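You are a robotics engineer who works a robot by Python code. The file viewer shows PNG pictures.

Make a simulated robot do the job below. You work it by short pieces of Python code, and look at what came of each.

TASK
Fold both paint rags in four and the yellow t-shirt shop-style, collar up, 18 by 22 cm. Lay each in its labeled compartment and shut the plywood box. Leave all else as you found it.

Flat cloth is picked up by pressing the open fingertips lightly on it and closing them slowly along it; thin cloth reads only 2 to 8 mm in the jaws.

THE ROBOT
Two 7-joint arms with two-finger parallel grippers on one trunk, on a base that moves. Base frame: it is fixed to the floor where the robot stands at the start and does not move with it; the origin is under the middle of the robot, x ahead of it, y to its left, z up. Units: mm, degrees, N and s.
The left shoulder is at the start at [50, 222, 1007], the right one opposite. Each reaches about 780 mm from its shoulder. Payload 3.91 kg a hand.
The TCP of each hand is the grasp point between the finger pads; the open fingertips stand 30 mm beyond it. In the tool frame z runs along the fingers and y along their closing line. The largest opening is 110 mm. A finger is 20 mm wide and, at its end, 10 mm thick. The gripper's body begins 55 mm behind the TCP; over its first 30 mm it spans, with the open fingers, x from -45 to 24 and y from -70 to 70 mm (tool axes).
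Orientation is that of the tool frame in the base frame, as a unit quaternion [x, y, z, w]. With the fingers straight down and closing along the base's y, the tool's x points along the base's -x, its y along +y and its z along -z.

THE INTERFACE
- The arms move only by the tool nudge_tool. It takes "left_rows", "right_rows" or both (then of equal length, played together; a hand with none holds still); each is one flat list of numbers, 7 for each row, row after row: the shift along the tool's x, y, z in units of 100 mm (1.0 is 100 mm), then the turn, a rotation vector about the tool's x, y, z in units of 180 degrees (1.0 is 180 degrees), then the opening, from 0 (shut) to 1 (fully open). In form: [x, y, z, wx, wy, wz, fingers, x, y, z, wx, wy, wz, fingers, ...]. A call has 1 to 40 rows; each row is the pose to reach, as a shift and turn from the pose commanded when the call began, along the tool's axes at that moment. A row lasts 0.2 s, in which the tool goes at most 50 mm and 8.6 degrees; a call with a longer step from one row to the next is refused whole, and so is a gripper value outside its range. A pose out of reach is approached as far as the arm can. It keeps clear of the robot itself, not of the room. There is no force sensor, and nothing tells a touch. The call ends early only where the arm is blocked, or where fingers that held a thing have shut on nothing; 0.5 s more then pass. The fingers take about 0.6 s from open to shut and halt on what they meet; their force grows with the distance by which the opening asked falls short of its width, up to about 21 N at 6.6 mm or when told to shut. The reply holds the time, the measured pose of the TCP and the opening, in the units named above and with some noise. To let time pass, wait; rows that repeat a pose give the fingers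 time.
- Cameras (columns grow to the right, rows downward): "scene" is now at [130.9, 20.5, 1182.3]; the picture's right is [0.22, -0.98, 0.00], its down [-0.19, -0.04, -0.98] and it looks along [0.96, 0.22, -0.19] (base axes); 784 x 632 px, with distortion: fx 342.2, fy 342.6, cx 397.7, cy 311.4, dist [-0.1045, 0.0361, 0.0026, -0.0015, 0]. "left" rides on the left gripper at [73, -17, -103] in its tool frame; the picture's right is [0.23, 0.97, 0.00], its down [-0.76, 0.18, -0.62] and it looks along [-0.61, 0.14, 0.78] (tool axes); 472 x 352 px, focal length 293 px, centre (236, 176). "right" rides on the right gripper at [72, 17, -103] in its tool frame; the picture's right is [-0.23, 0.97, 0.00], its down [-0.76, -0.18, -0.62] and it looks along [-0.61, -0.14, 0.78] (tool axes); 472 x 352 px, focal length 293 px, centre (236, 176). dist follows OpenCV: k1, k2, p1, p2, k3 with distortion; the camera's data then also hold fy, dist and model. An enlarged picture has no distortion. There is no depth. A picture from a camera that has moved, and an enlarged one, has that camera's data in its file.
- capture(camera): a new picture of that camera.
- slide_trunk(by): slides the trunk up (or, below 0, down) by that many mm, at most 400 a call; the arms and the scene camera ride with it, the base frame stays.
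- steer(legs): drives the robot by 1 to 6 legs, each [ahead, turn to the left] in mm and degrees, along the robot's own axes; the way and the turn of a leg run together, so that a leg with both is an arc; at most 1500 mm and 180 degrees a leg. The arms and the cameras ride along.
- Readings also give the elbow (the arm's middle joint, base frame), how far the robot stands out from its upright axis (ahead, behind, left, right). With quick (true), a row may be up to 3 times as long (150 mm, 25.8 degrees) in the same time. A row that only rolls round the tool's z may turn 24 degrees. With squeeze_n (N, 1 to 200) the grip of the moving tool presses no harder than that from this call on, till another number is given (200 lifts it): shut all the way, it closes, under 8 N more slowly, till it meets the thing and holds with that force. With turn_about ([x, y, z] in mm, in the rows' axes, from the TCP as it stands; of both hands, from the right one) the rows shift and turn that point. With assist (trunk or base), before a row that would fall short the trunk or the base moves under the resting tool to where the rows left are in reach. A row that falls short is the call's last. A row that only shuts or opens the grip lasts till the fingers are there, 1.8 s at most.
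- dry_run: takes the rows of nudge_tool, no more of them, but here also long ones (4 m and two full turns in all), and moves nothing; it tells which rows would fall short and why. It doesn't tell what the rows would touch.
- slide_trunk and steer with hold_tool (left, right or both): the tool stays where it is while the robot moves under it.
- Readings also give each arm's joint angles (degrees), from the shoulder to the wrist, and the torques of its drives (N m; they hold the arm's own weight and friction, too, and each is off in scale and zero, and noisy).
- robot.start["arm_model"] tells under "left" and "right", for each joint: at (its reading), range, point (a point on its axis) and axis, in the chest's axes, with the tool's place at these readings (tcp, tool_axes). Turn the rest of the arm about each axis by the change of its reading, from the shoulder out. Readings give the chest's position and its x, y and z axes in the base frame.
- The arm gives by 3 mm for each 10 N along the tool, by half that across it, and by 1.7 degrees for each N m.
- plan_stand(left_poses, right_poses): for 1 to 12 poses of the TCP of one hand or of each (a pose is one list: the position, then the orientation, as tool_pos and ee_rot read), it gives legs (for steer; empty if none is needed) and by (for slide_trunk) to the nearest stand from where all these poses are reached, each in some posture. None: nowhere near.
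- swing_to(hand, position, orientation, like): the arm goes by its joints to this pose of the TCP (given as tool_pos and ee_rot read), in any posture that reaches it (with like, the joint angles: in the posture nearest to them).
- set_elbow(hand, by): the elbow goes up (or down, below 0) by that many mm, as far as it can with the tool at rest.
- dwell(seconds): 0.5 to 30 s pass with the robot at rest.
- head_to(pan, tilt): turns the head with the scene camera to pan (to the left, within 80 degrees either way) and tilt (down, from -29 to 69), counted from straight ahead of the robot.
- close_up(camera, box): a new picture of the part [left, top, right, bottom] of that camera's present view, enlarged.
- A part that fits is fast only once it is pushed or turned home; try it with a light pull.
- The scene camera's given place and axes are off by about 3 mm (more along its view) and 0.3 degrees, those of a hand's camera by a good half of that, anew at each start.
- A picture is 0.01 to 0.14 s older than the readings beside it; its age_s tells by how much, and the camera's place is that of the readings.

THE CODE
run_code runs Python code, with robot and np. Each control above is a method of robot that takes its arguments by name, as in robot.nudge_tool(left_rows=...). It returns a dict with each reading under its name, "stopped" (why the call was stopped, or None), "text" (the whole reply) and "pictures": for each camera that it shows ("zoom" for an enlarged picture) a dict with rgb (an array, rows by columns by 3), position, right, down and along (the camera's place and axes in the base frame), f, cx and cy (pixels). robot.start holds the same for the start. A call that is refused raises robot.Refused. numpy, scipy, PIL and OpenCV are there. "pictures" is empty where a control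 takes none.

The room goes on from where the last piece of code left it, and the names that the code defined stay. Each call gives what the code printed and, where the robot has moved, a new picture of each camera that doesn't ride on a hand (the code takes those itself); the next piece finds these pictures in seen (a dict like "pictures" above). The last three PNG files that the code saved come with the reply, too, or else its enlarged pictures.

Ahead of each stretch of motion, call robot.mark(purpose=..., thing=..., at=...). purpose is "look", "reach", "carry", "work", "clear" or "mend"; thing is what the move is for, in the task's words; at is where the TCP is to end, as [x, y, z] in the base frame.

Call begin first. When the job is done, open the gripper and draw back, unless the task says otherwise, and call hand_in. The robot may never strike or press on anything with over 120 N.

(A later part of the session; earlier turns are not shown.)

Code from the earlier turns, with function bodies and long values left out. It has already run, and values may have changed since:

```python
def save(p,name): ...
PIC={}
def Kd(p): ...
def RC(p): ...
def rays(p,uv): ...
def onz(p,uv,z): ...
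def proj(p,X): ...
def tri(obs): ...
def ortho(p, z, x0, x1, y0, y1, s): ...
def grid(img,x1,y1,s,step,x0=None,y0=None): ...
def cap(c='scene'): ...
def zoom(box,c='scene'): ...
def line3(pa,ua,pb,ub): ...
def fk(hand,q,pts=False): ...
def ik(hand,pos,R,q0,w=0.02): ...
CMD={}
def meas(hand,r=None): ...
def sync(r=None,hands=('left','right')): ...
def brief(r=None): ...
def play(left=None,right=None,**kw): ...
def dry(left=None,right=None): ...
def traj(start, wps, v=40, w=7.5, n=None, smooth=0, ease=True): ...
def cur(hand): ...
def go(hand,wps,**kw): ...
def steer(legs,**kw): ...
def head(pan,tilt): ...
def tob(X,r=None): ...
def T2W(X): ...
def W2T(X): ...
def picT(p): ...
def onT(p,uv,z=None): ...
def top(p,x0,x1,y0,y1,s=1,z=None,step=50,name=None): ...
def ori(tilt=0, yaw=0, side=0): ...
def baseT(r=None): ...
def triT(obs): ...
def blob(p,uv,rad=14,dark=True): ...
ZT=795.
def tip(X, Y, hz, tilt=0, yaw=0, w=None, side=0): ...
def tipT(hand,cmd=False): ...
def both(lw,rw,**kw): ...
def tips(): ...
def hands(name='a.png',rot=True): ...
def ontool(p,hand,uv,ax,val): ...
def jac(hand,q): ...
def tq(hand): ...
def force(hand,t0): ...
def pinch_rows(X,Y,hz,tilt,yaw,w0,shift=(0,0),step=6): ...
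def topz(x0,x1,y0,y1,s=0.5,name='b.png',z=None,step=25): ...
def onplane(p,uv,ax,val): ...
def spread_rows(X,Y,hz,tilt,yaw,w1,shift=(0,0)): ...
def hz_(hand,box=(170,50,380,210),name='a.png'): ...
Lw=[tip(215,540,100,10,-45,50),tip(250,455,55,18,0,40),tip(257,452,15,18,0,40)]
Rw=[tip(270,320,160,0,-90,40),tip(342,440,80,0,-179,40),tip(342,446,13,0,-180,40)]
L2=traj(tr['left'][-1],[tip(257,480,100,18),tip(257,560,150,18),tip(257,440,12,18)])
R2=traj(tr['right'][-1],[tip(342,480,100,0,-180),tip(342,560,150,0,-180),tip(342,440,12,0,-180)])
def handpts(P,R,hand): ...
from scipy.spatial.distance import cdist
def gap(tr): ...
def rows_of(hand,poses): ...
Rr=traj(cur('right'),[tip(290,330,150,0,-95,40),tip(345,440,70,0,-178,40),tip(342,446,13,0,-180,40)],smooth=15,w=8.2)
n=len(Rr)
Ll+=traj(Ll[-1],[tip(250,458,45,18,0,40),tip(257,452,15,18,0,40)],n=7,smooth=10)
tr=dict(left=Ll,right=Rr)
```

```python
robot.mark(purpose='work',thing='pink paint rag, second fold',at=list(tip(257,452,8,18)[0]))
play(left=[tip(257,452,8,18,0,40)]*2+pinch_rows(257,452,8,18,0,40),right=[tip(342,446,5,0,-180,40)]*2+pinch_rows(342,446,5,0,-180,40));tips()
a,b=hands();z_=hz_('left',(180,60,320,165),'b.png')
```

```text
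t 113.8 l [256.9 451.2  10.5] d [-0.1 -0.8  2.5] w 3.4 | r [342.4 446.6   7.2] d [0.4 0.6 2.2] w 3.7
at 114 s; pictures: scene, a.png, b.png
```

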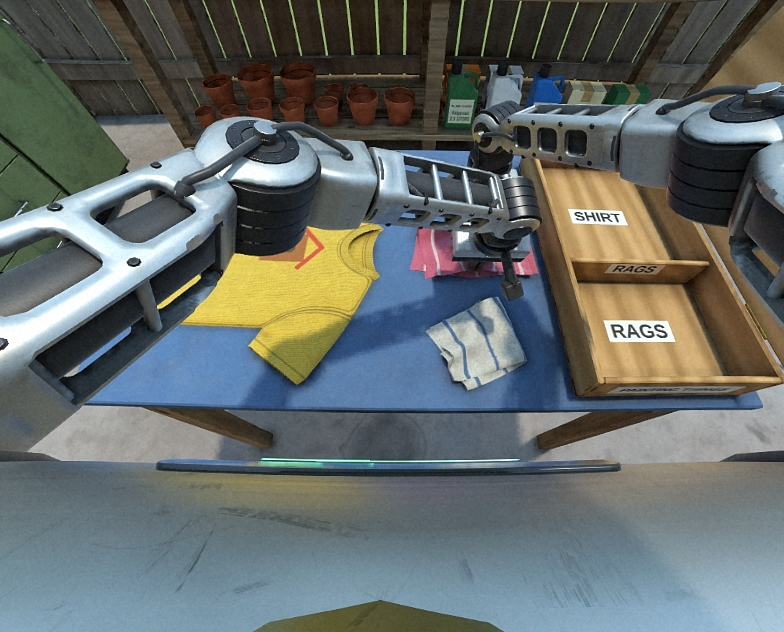

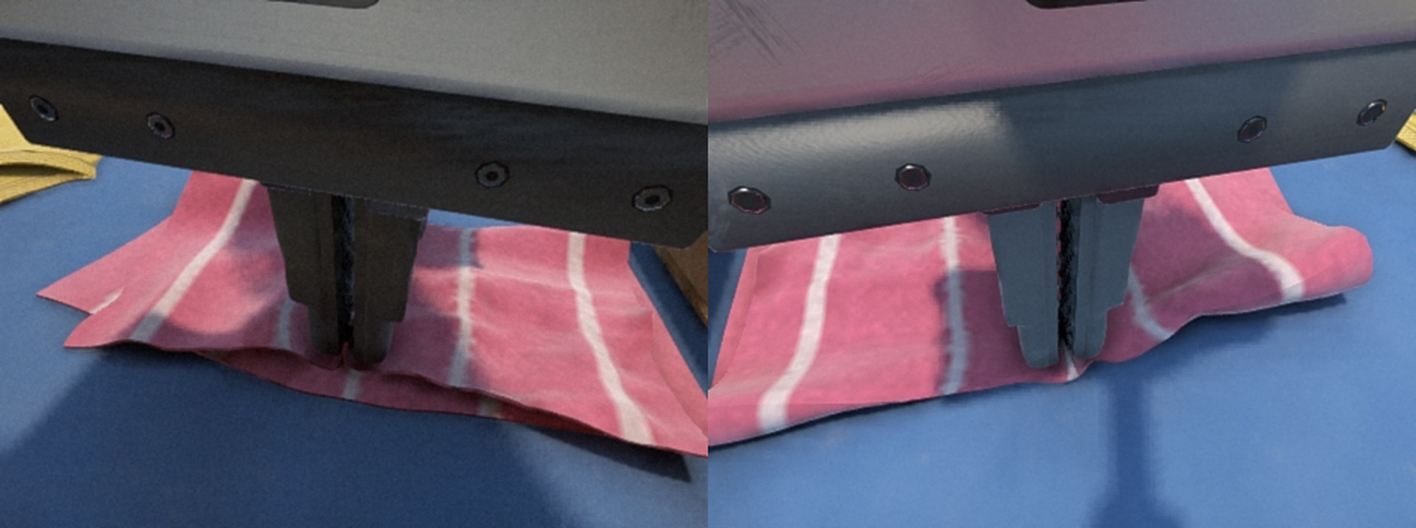

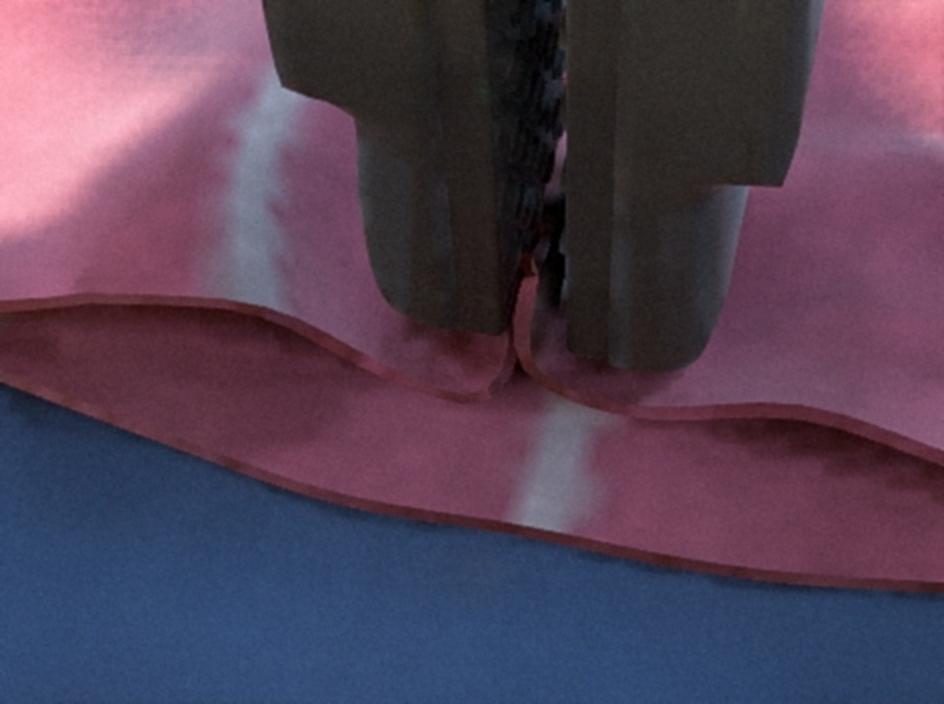

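```python
robot.mark(purpose='mend',thing='pink paint rag, second fold',at=list(tip(245,452,8,12)[0]))
play(left=spread_rows(257,452,9.3,18,0,40)+[tip(255,452,15,16,0,40),tip(246,452,15,12,0,40)]);tips()
a,b=hands();z_=hz_('left',(150,50,350,200),'b.png');z3=hz_('right',(150,50,350,200),'c.png')
```

```text
t 115.5 l [244.9 451.7  15.9] d [-1.1 -0.3  0.9] w 39.8 | r [342.7 446.6   7.2] d [0.7 0.6 2.2] w 3.7
at 116 s; pictures: scene, a.png, b.png, c.png
```

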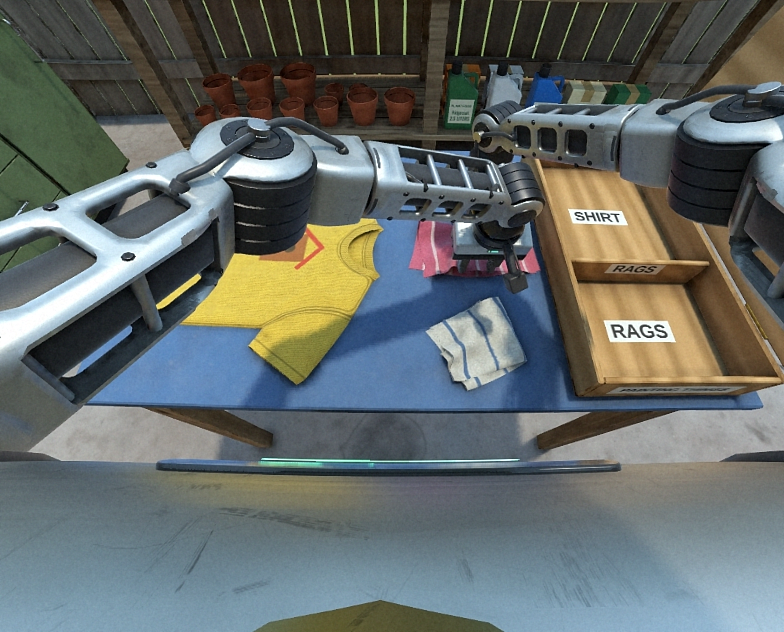

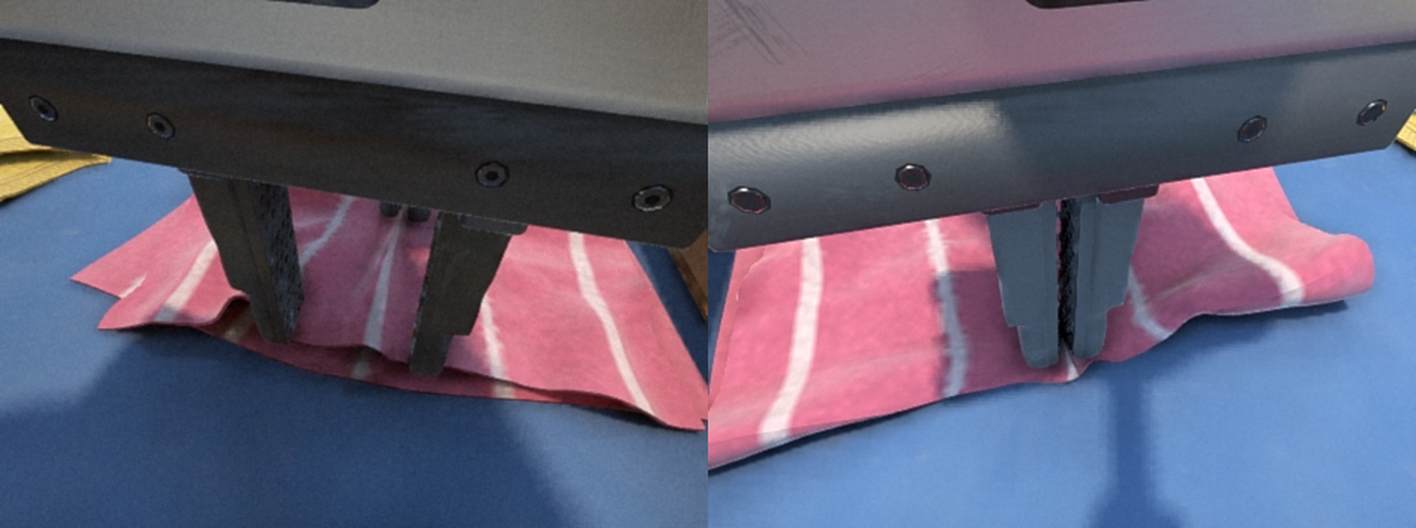

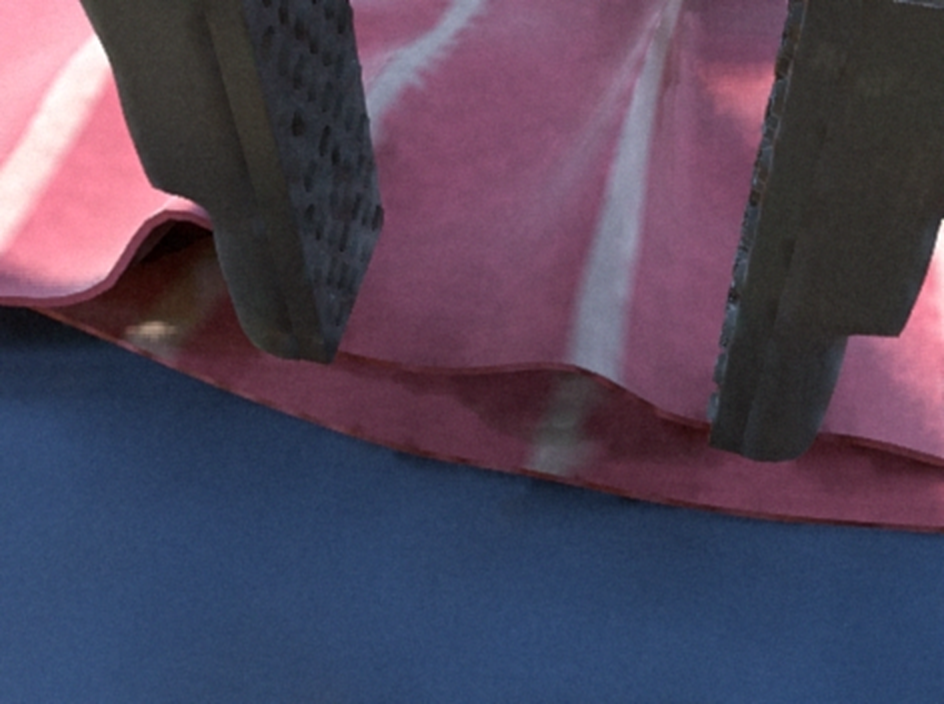

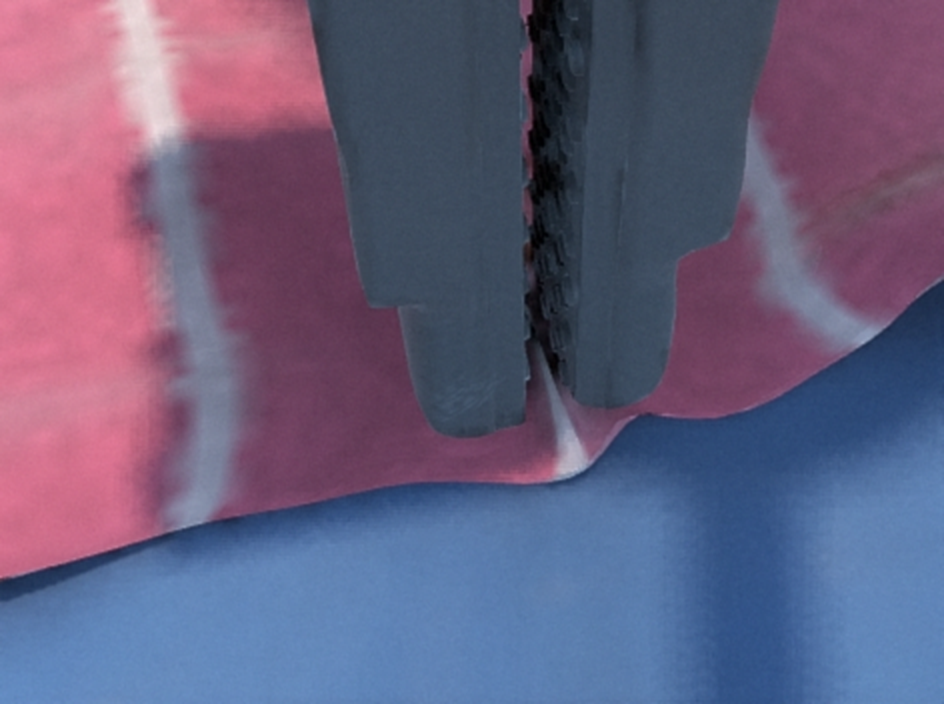

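```python
def un(uv): return [(472-u/2,352-v/2) for u,v in uv]
print(onplane(z_,un([(338,352),(712,425)]),2,ZT+9),onplane(z_,un([(330,430),(712,510),(550,475)]),2,ZT+7))
P,R=meas('left');print([W2T(P+R.apply([10,y,30]))-[0,0,ZT] for y in(-20,20)]); print(onplane(z_,un([(332,362),(712,448)]),2,ZT+14))
```

```text
[[243.3 473.3   9. ]
 [244.6 430.3   9. ]] [[234.1 471.    7. ]
 [235.1 428.7   7. ]
 [234.8 446.3   7. ]]
[array([235.2, 431.7,  13.8]), array([235. , 471.7,  13.7])]
[[237.8 471.8  14. ]
 [237.6 430.   14. ]]
at 116 s; pictures: none, as the robot has not moved
```

```python
play(left=[tip(247,448,6.2,12,0,40)]*2+pinch_rows(247,448,6.2,12,0,40));tips()
a,b=hands();z_=hz_('left',(180,60,320,165),'b.png')
```

```text
t 118.6 l [245.8 447.2   8.7] d [-1.2 -0.8  2.5] w 3.7 | r [342.5 446.6   7.2] d [0.5 0.6 2.2] w 3.4
at 119 s; pictures: scene, a.png, b.png
```

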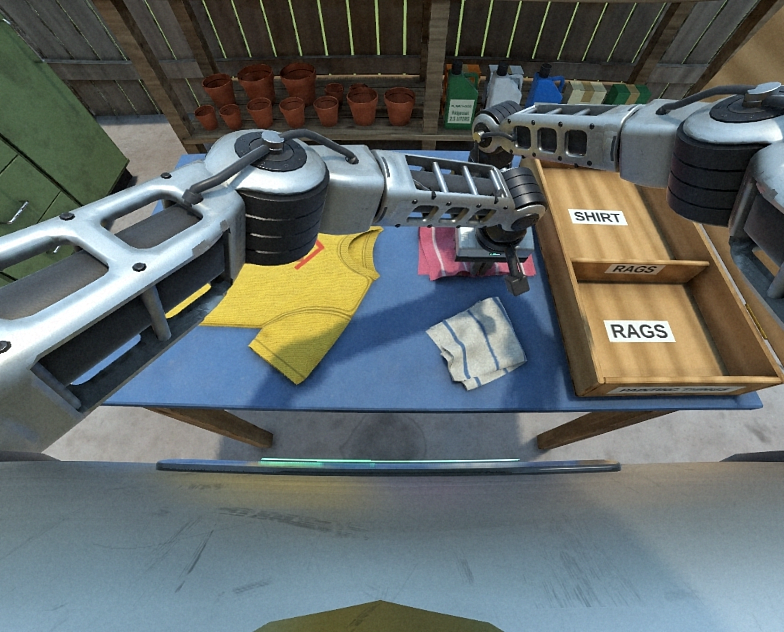

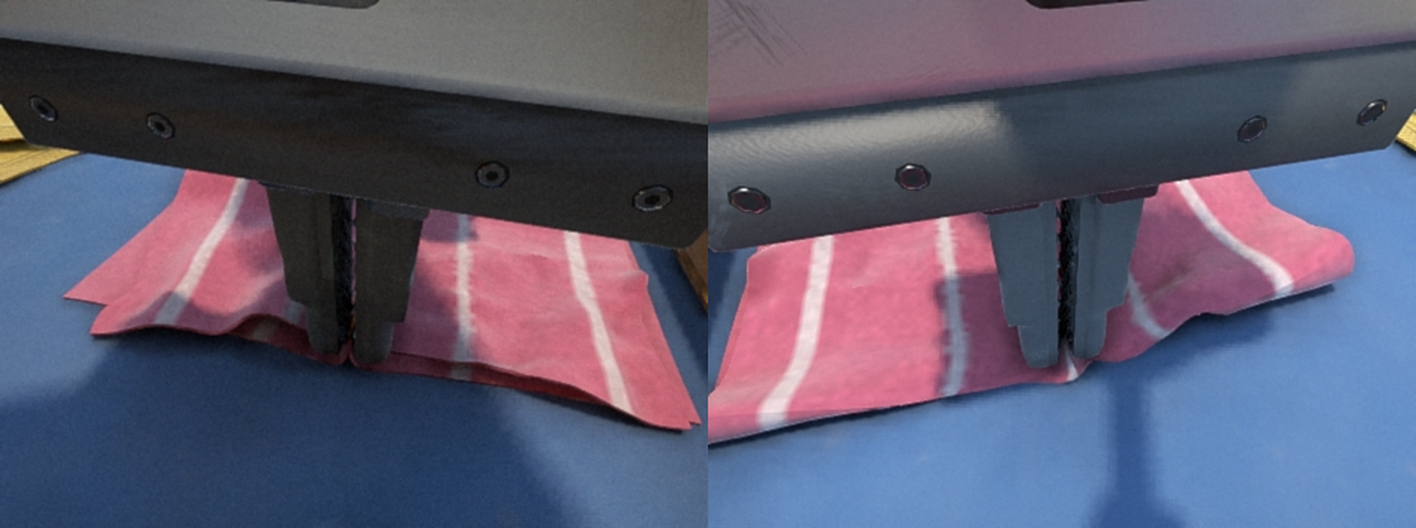

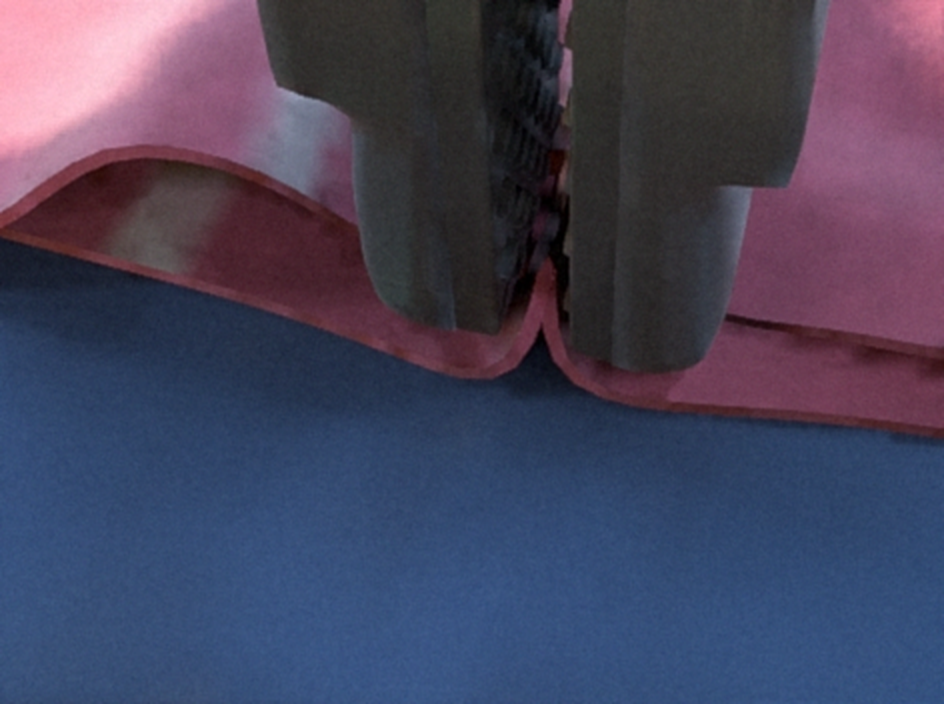

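```python
robot.mark(purpose='work',thing='pink paint rag, second fold',at=list(tip(244,550,150,12)[0]))
tr=both([tip(245,450,50,12,0,0),tip(244,470,135,12),tip(244,545,152,12)],[tip(343,449,47,0,-180,0),tip(344,470,132,0,-180),tip(344,545,149,0,-180)],v=22,smooth=15)
print(dry(**tr));play(**tr);tips()
a,b=hands();save(zoom([360,130,560,320]),'b.png')
```

```text
every row is in reach
t 121.3 l [243.5 544.  152.7] d [-0.5 -1.   0.7] w 3.7 | r [343.7 545.3 149.7] d [-0.3  0.3  0.7] w 2.0
at 122 s; pictures: scene, a.png, b.png
```

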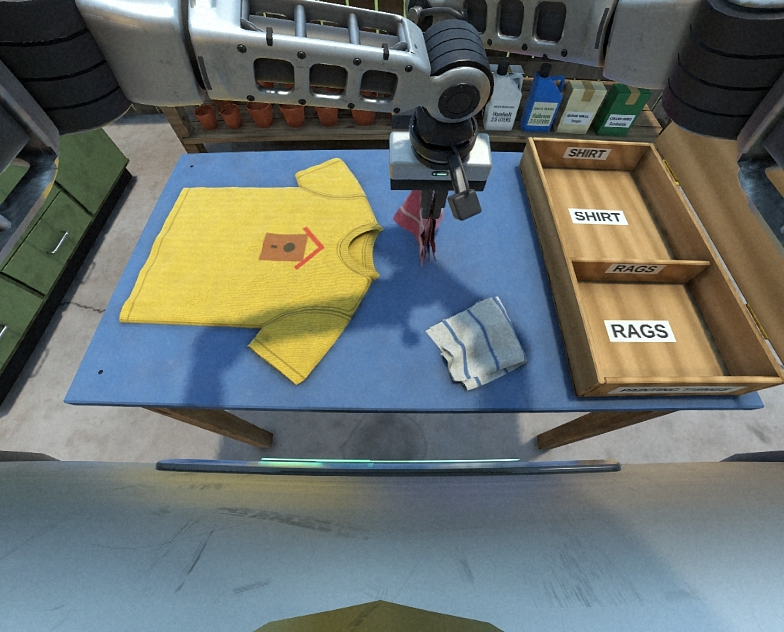

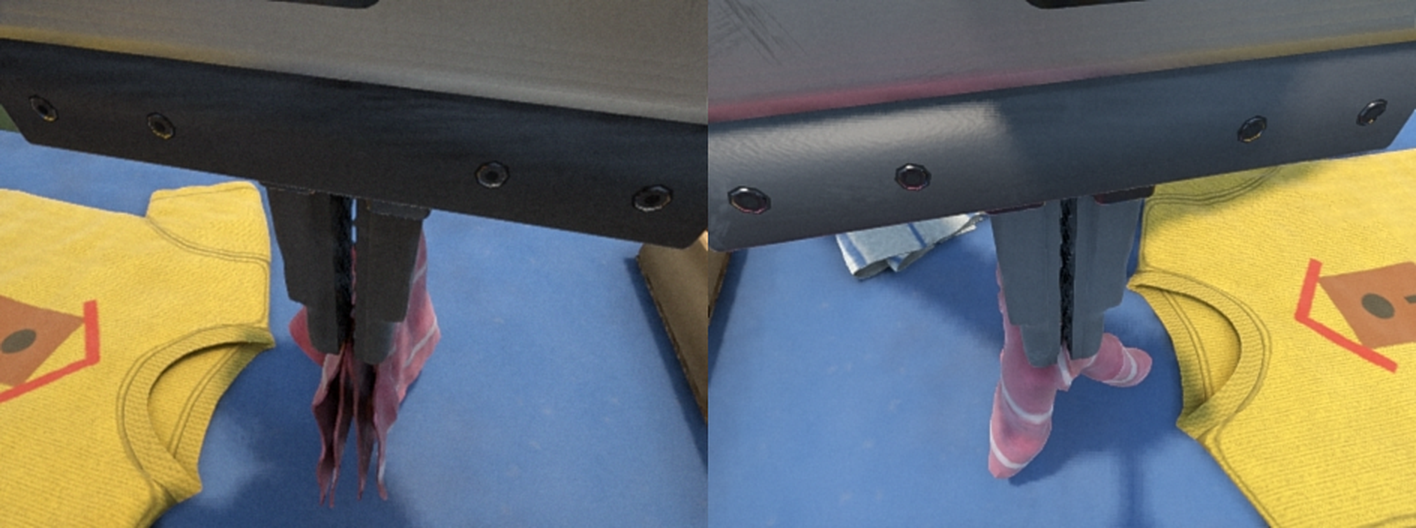

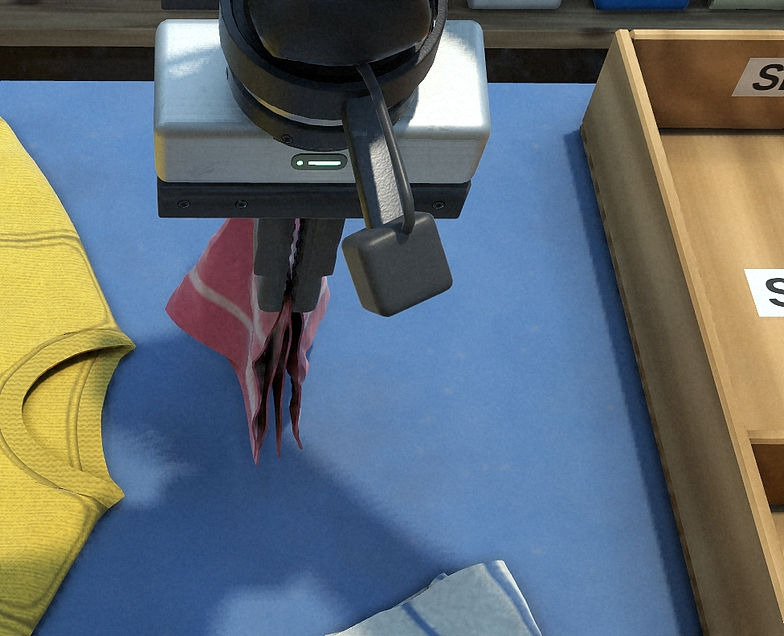

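```python
arc=[(552,125),(515,98),(438,17)]
tr=both([tip(244,y,z_+2,12) for y,z_ in arc],[tip(343,y,z_,0,-180) for y,z_ in arc],v=18,smooth=6)
d1=dry(**tr);print(d1)
if d1.startswith('every'):
    play(**tr);tips();a,b=hands()
```

```text
every row is in reach
t 126.0 l [243.3 437.2  19.3] d [-0.7 -0.8  0.3] w 3.7 | r [342.6 438.   17.8] d [-0.4 -0.   0.8] w 2.0
at 126 s; pictures: scene, a.png
```

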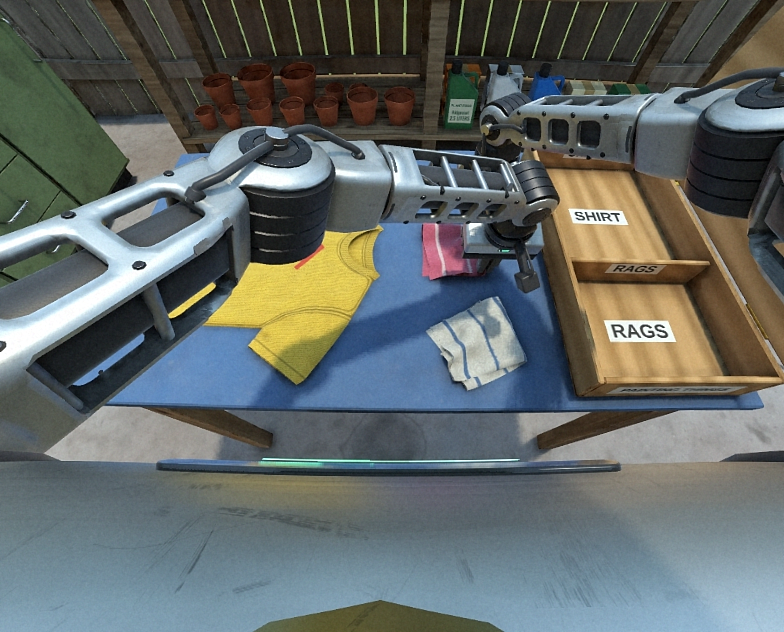

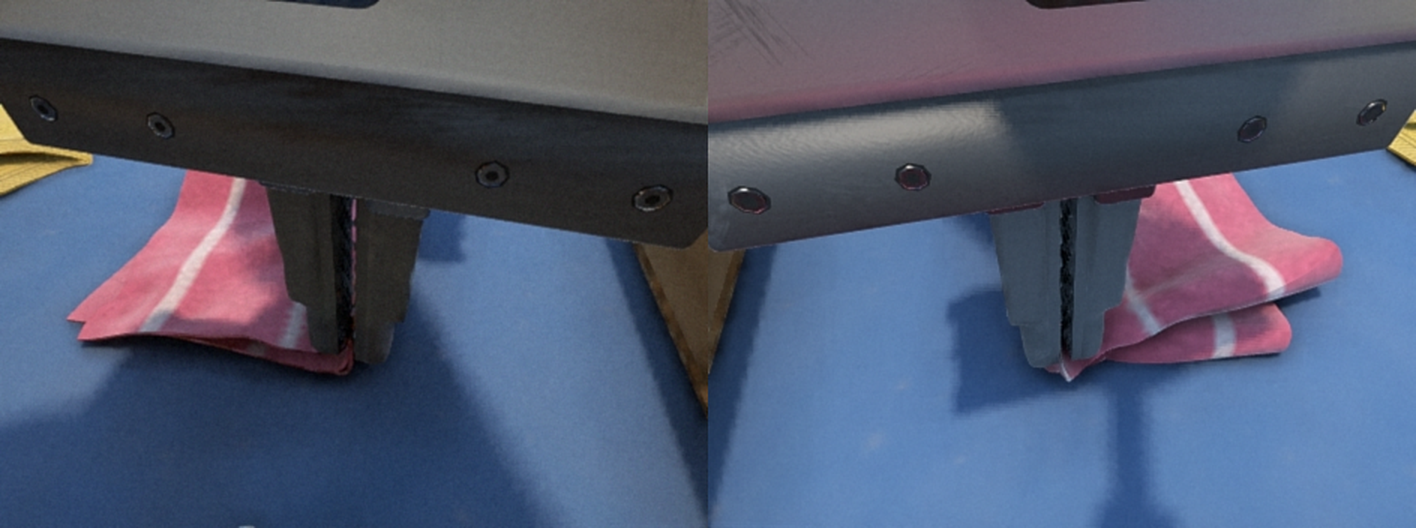

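```python
robot.mark(purpose='clear',thing='pink paint rag',at=list(tip(200,600,150,5)[0]))
Ll=[tip(244,433,19,12,0,14),tip(244,426,19,12,0,26),tip(244,420,20,12,0,34),tip(244,416,24,12,0,34)]
Rr=[tip(343,433,17,0,-180,14),tip(343,426,17,0,-180,26),tip(343,420,18,0,-180,34),tip(343,416,22,0,-180,34)]
t2l=traj(Ll[-1],[tip(240,422,60,12,0),tip(170,560,130,8,0),tip(130,680,170,5,0,40)],smooth=15,n=14)
t2r=traj(Rr[-1],[tip(345,418,60,0,-180),tip(345,400,130,0,-165),tip(250,380,190,0,-100,40)],smooth=15,n=14)
tr=dict(left=Ll+t2l,right=Rr+t2r);d1=dry(**tr);print(d1,gap(tr))
if d1.startswith('every'):
    play(**tr);brief();zz=topz(0,400,290,630);z2=zoom([400,200,540,310]);save(z2,'a.png')
```

```text
left hand would fall short: row 3, 4, 5 (row 3: joint 2 at its end (1 is at the shoulder); short by 7.0 mm and 0.0 degrees; another posture of the arm reaches the last pose; with assist the robot looks for a place from which the rows are in reach) [ 29.  29.  29.  29.  30.  37.  42.  44.  39.  42.  64.  83.  97. 115. 139. 166. 175. 179.]
at 126 s; pictures: scene
```

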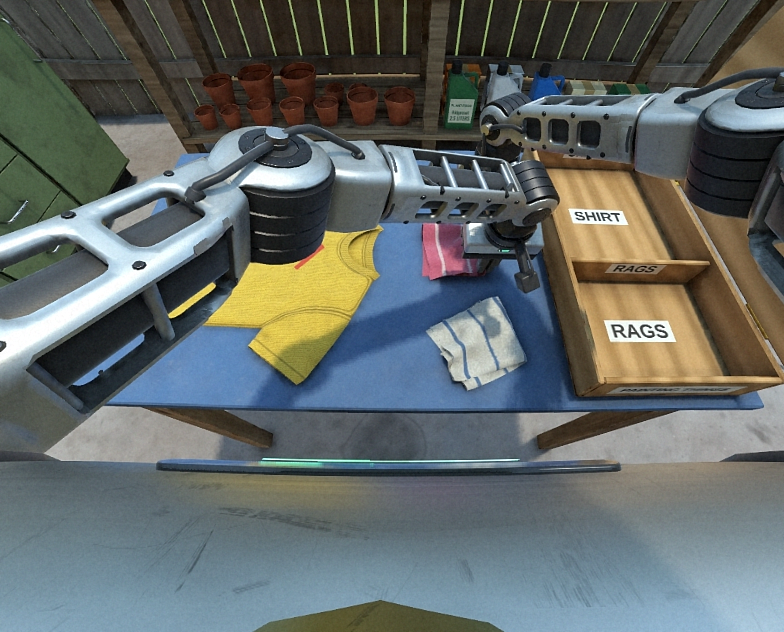

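```python
Ll=[tip(244,433,19,12,0,14,-1.5),tip(244,426,19,12,0,26,-3.5),tip(244,420,20,12,0,34,-5),tip(244,416,24,12,0,34,-6)]
t2l=traj(Ll[-1],[tip(240,422,60,12,0,None,-6),tip(170,560,130,8,0),tip(130,680,170,5,0,40)],smooth=15,n=14)
tr=dict(left=Ll+t2l,right=Rr+t2r);d1=dry(**tr);print(d1,gap(tr))
if d1.startswith('every'):
    play(**tr);brief();zz=topz(0,400,290,630);z2=zoom([400,200,540,310]);save(z2,'a.png')
```

```text
every row is in reach [ 29.  29.  29.  29.  32.  35.  40.  43.  38.  44.  67.  84.  98. 116. 139. 167. 175. 179.]
t 130.1 stopped None base [1237.0, 584.8, -83.7] chest z 1207.1 out [530.0, 290.0, 430.0, 490.0]
  left [1359.2  250.8  994.4] err [-0.9  1.4 -0.5] z [0.0, -0.09, -1.0] y [0.99, 0.1, -0.0] w 39.8 q [98.0, 34.0, -104.0, 124.0, 86.0, -78.0, 90.0] el [1636.0, 320.0, 1240.0]
  right [1073.7   97.9 1015.3] err [-0.1  0.3  0.3] z [0.0, -0.0, -1.0] y [-0.08, -1.0, 0.0] w 40.1 q [103.0, 45.0, -108.0, 97.0, -82.0, 80.0, -29.0] el [847.0, 273.0, 1252.1]
at 130 s; pictures: scene, b.png, a.png
```

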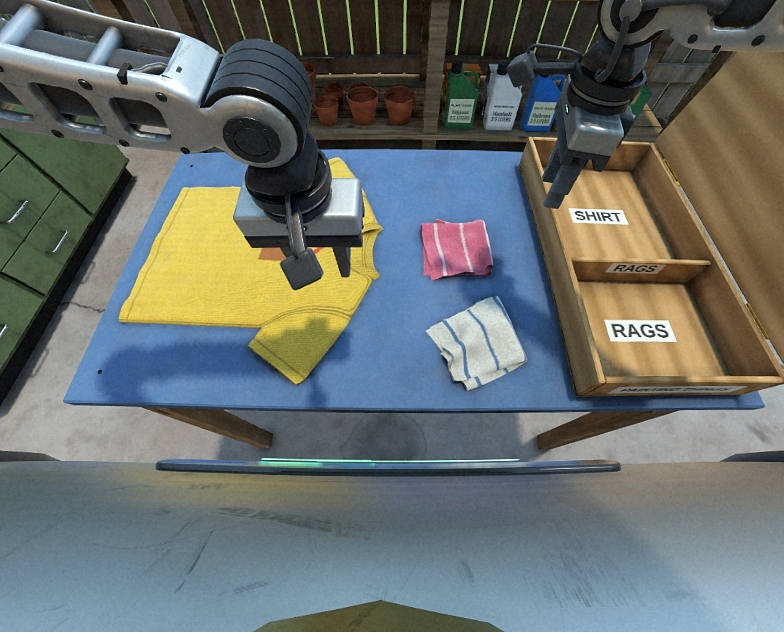

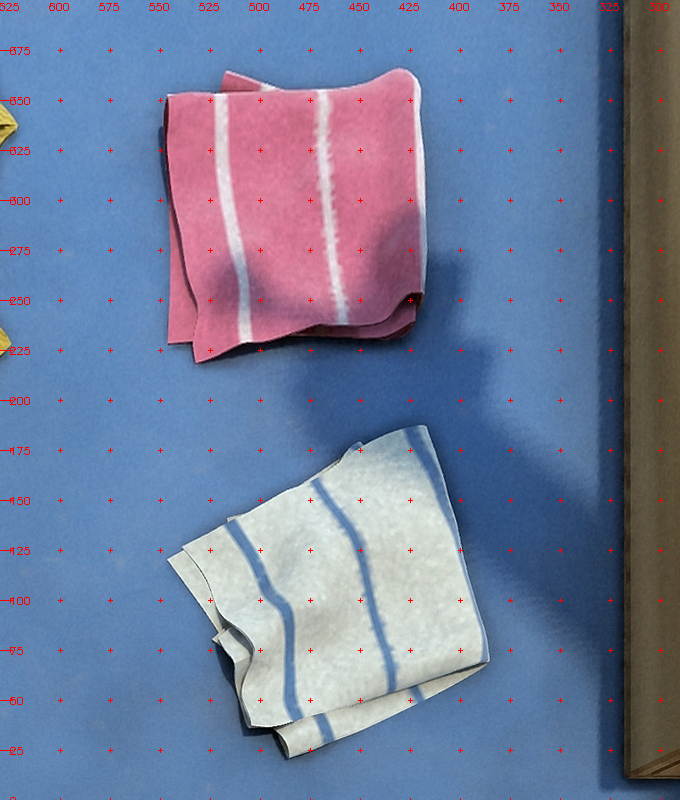

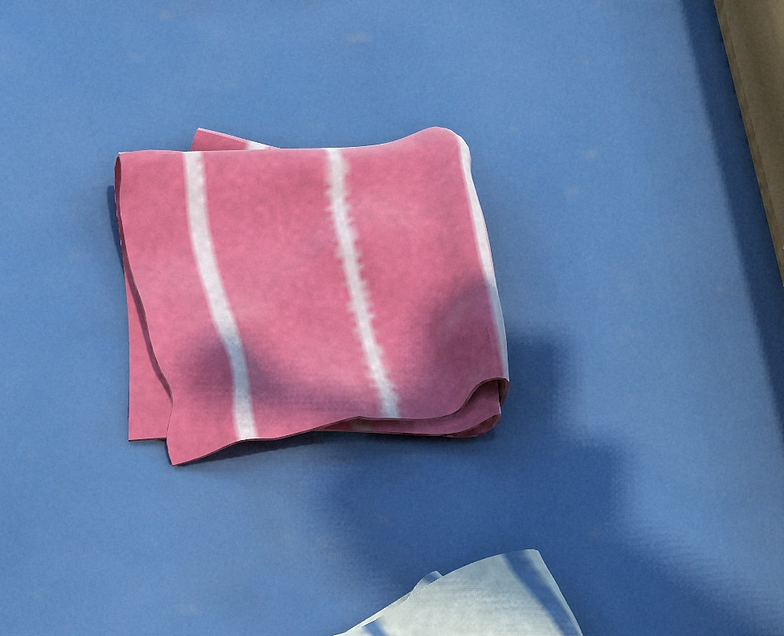

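```python
robot.mark(purpose='reach',thing='yellow t-shirt',at=list(tip(213,1073,150,0,-90)[0]))
tr=both([tip(150,591+250,220,0,-60,40)],[tip(150,591-230,220,0,-90,40)])
print(dry(**tr));play(**tr);brief()
b0=baseT();dy=885-b0[1];L_=dy/np.sin(np.radians(50));fw=L_*np.cos(np.radians(50))+(-225-b0[0])
steer([[0,-50-b0[2]],[-L_,0],[0,50],[fw,0]]);print(baseT())
head(0,58)
zz=topz(-20,620,560,1160,s=0.7,z=ZT+8)
```

```text
every row is in reach
t 132.6 stopped None base [1237.0, 584.7, -83.7] chest z 1208.5 out [430.0, 290.0, 540.0, 540.0]
  left [1522.   244.9 1045.4] err [-0.6  2.   0.4] z [-0.0, 0.0, -1.0] y [0.58, -0.81, -0.0] w 39.8 q [105.0, 64.0, -101.0, 121.0, 97.0, -88.0, -3.0] el [1734.0, 442.0, 1242.0]
  right [1045.   194.9 1045.9] err [ 0.1 -0.3  0.9] z [0.01, 0.0, -1.0] y [0.1, -0.99, 0.0] w 40.1 q [110.0, 60.0, -108.0, 122.0, -82.0, 84.0, -30.0] el [790.0, 329.0, 1260.0]
t 141.3 stopped None base [1527.5, 616.6, -84.3] chest z 1208.5 out [430.0, 290.0, 540.0, 540.0]
  left [1811.6  275.6 1044.7] err [0. 0. 0.] z [-0.0, 0.0, -1.0] y [0.58, -0.82, -0.0] w 39.8 q [104.0, 64.0, -101.0, 121.0, 96.0, -88.0, -3.0] el [2024.0, 471.0, 1242.0]
  right [1334.3  230.  1045.1] err [0. 0. 0.] z [0.01, 0.0, -1.0] y [0.09, -1.0, -0.0] w 40.1 q [110.0, 60.0, -108.0, 122.0, -82.0, 84.0, -30.0] el [1080.0, 366.0, 1259.0]
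[-221.4  883.     0. ]
at 142 s; pictures: scene, b.png
```

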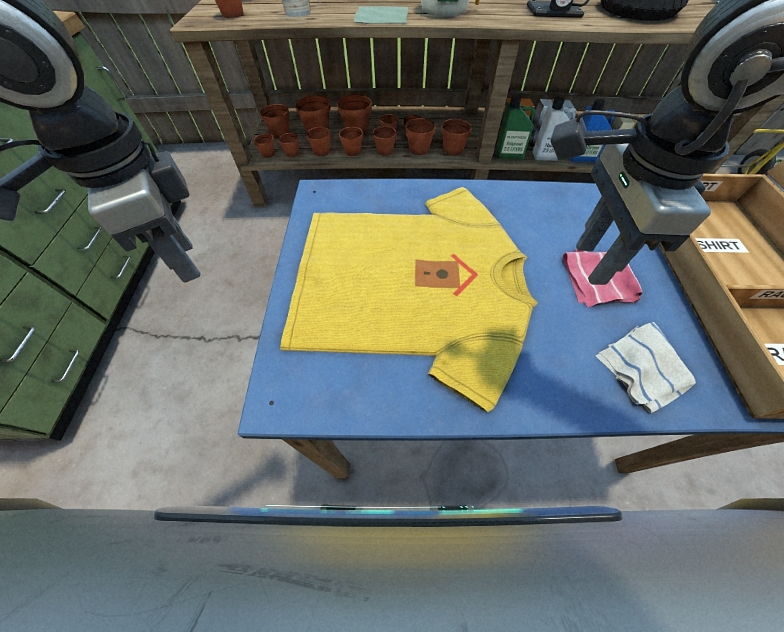

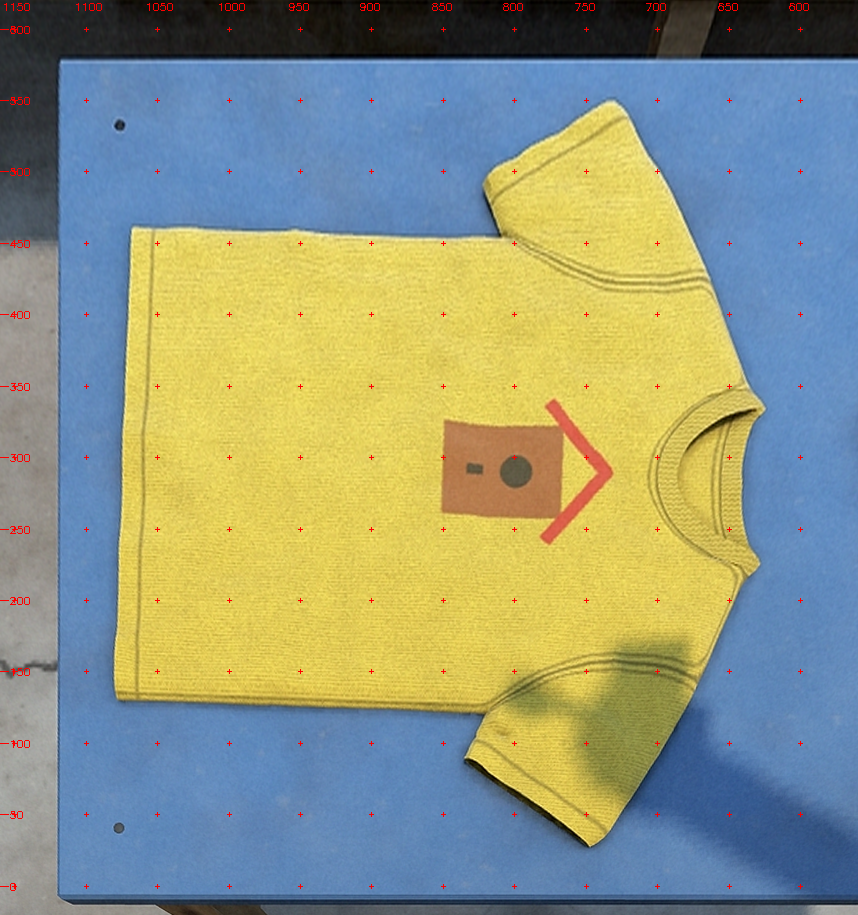

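```python
PIC['shirt0']=zz
tr=both([tip(204,1068,70,0,-92,40),tip(204,1066,17,0,-92,40)],[tip(190,665,70,0,-92,40),tip(190,667,17,0,-92,40)],smooth=15)
d1=dry(**tr);print(d1)
if d1.startswith('every'):
    play(**tr);brief();a,b=hands();z_=hz_('left',(150,40,350,190),'b.png')
```

```text
every row is in reach
t 144.8 stopped None base [1527.5, 616.1, -84.3] chest z 1208.2 out [480.0, 290.0, 470.0, 490.0]
  left [1752.3  210.3  843.1] err [ 0.5 -1.2  1.1] z [0.0, -0.0, -1.0] y [0.07, -1.0, 0.0] w 39.8 q [81.0, 40.0, -111.0, 97.0, 78.0, -64.0, -31.0] el [1952.0, 373.0, 1162.0]
  right [1352.7  185.5  842.1] err [-0.7 -0.3  0.1] z [0.0, -0.0, -1.0] y [0.06, -1.0, 0.0] w 40.1 q [84.0, 46.0, -116.0, 101.0, -101.0, 61.0, -28.0] el [1134.0, 309.0, 1176.0]
at 145 s; pictures: scene, a.png, b.png
```

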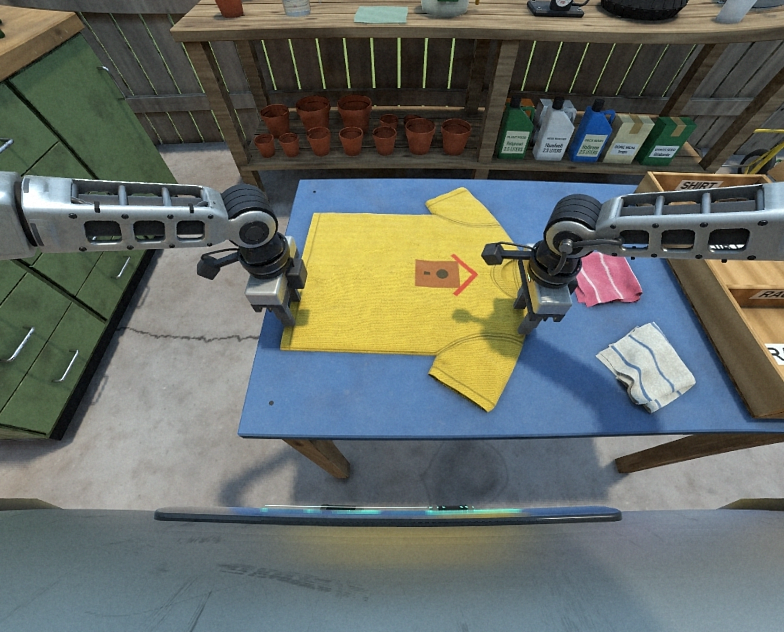

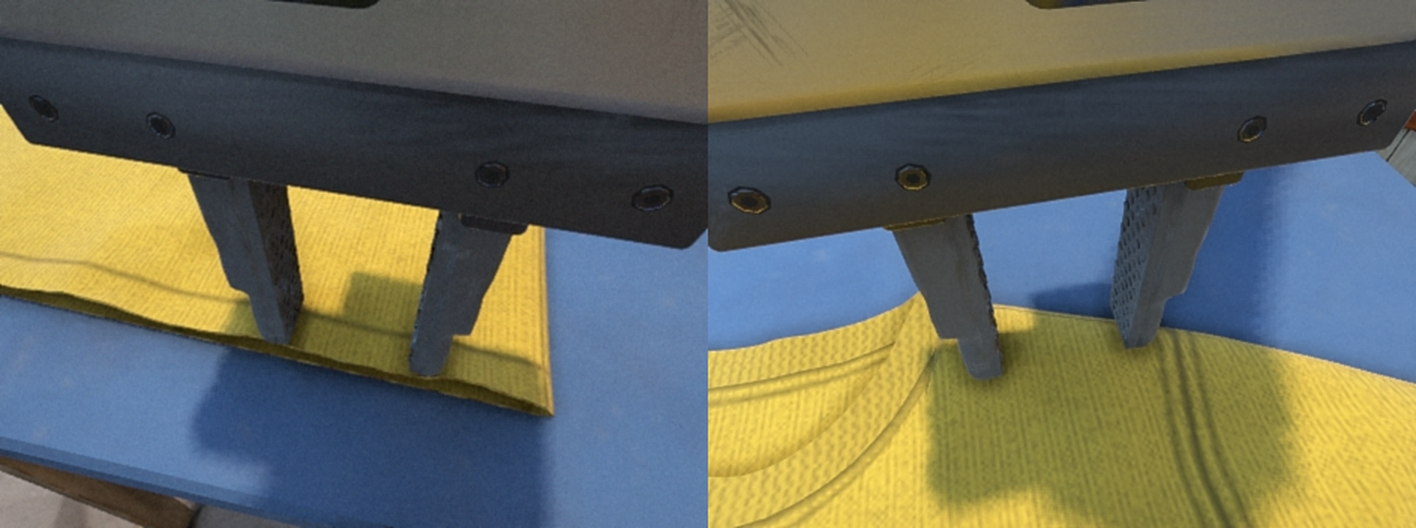

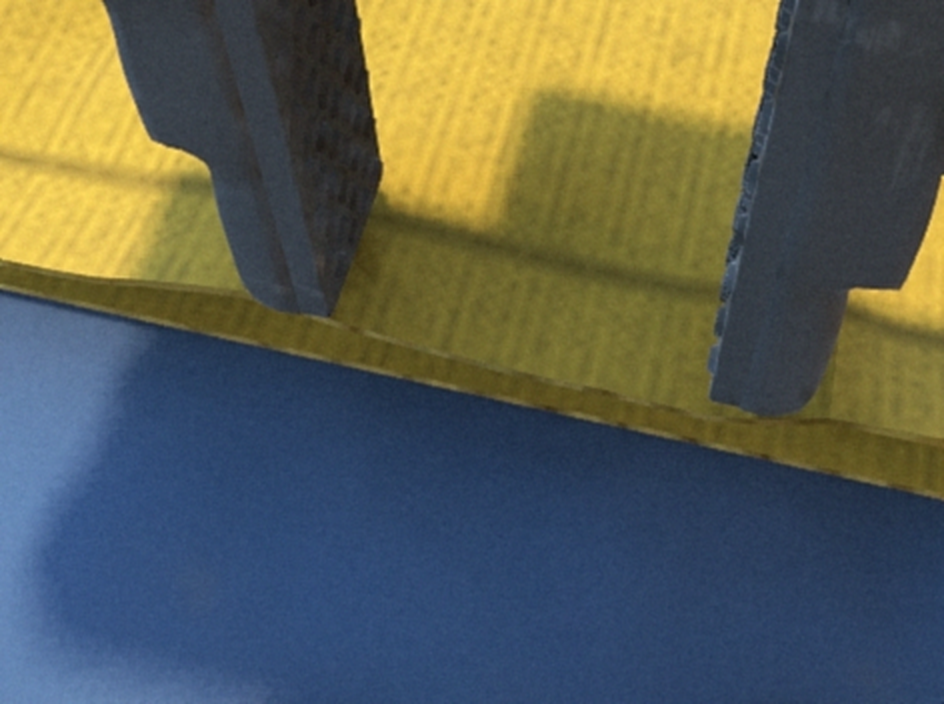

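```python
for hz in (7.5,10,13): print('top',hz,onplane(z_,un([(255,296),(335,320),(712,413),(800,422)]),2,ZT+hz)[:,:2].tolist())
print('low',onplane(z_,un([(255,345),(335,365),(712,447),(800,468)]),2,ZT+6.5))
P,R=meas('left');print([W2T(P+R.apply([10,y,30]))-[0,0,ZT] for y in(-20,20)]); print(onplane(z_,un([(331,317),(712,400)]),2,ZT+18.1))
zs=zoom([262,280,342,360]);save(zs,'a.png')
```

```text
top 7.5 [[239.44693184582871, 1066.9100096052182], [229.21751502781257, 1068.0851537997871], [184.49897721588073, 1070.8973509257207], [174.76491639761625, 1070.0224605917545]]
top 10 [[238.59580808149568, 1068.1481187631925], [228.54324840072047, 1069.3029458036372], [184.59785266714155, 1072.0665226473102], [175.0320847399259, 1071.2067583564626]]
top 13 [[237.57445956429603, 1069.6338497527622], [227.73412844820996, 1070.7642962082568], [184.71650320865453, 1073.4695287132179], [175.35268675069744, 1072.627915674112]]
low [[ 237.7 1072.6    6.5]
 [ 227.8 1073.2    6.5]
 [ 184.  1074.4    6.5]
 [ 174.2 1074.9    6.5]]
[array([ 185.6, 1077.1,   18.1]), array([ 225.6, 1075.9,   18.2])]
[[ 226.9 1073.    18.1]
 [ 185.1 1074.4   18.1]]
at 145 s; pictures: a.png
```

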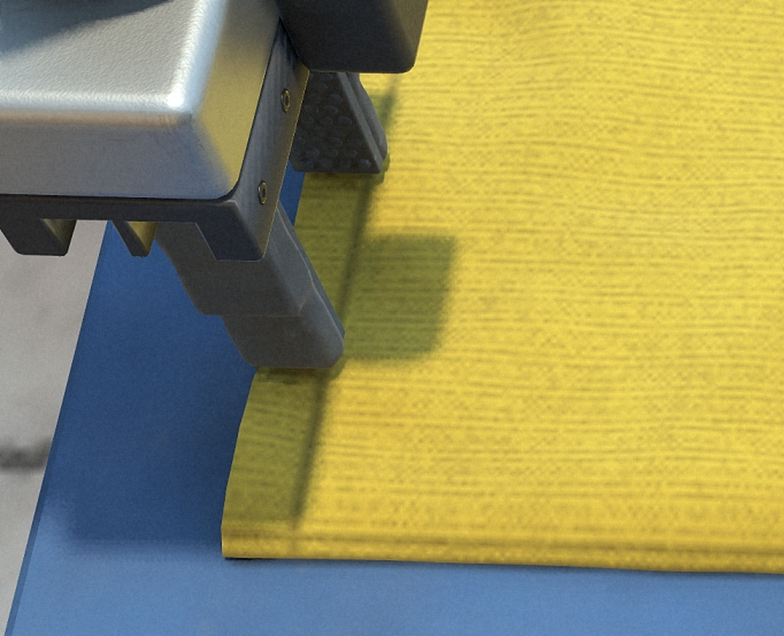

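```python
robot.mark(purpose='work',thing='yellow t-shirt, first side fold',at=list(tip(204,1060,5,0,-92)[0]))
play(left=[tip(204,1069.5,14,0,-92,40),tip(204,1069.5,5,0,-92,40),tip(204,1069.5,5,0,-92,40),tip(204,1065,5,0,-92,40),tip(204,1059.5,5,0,-92,40)]);tips()
a,b=hands();z_=hz_('left',(150,40,350,190),'b.png')
```

```text
t 146.2 l [ 205.5 1060.8    7.6] d [1.5 1.3 2.6] w 39.8 | r [190.1 666.3  17.1] d [ 0.1 -0.7  0.1] w 40.1
at 146 s; pictures: scene, a.png, b.png
```

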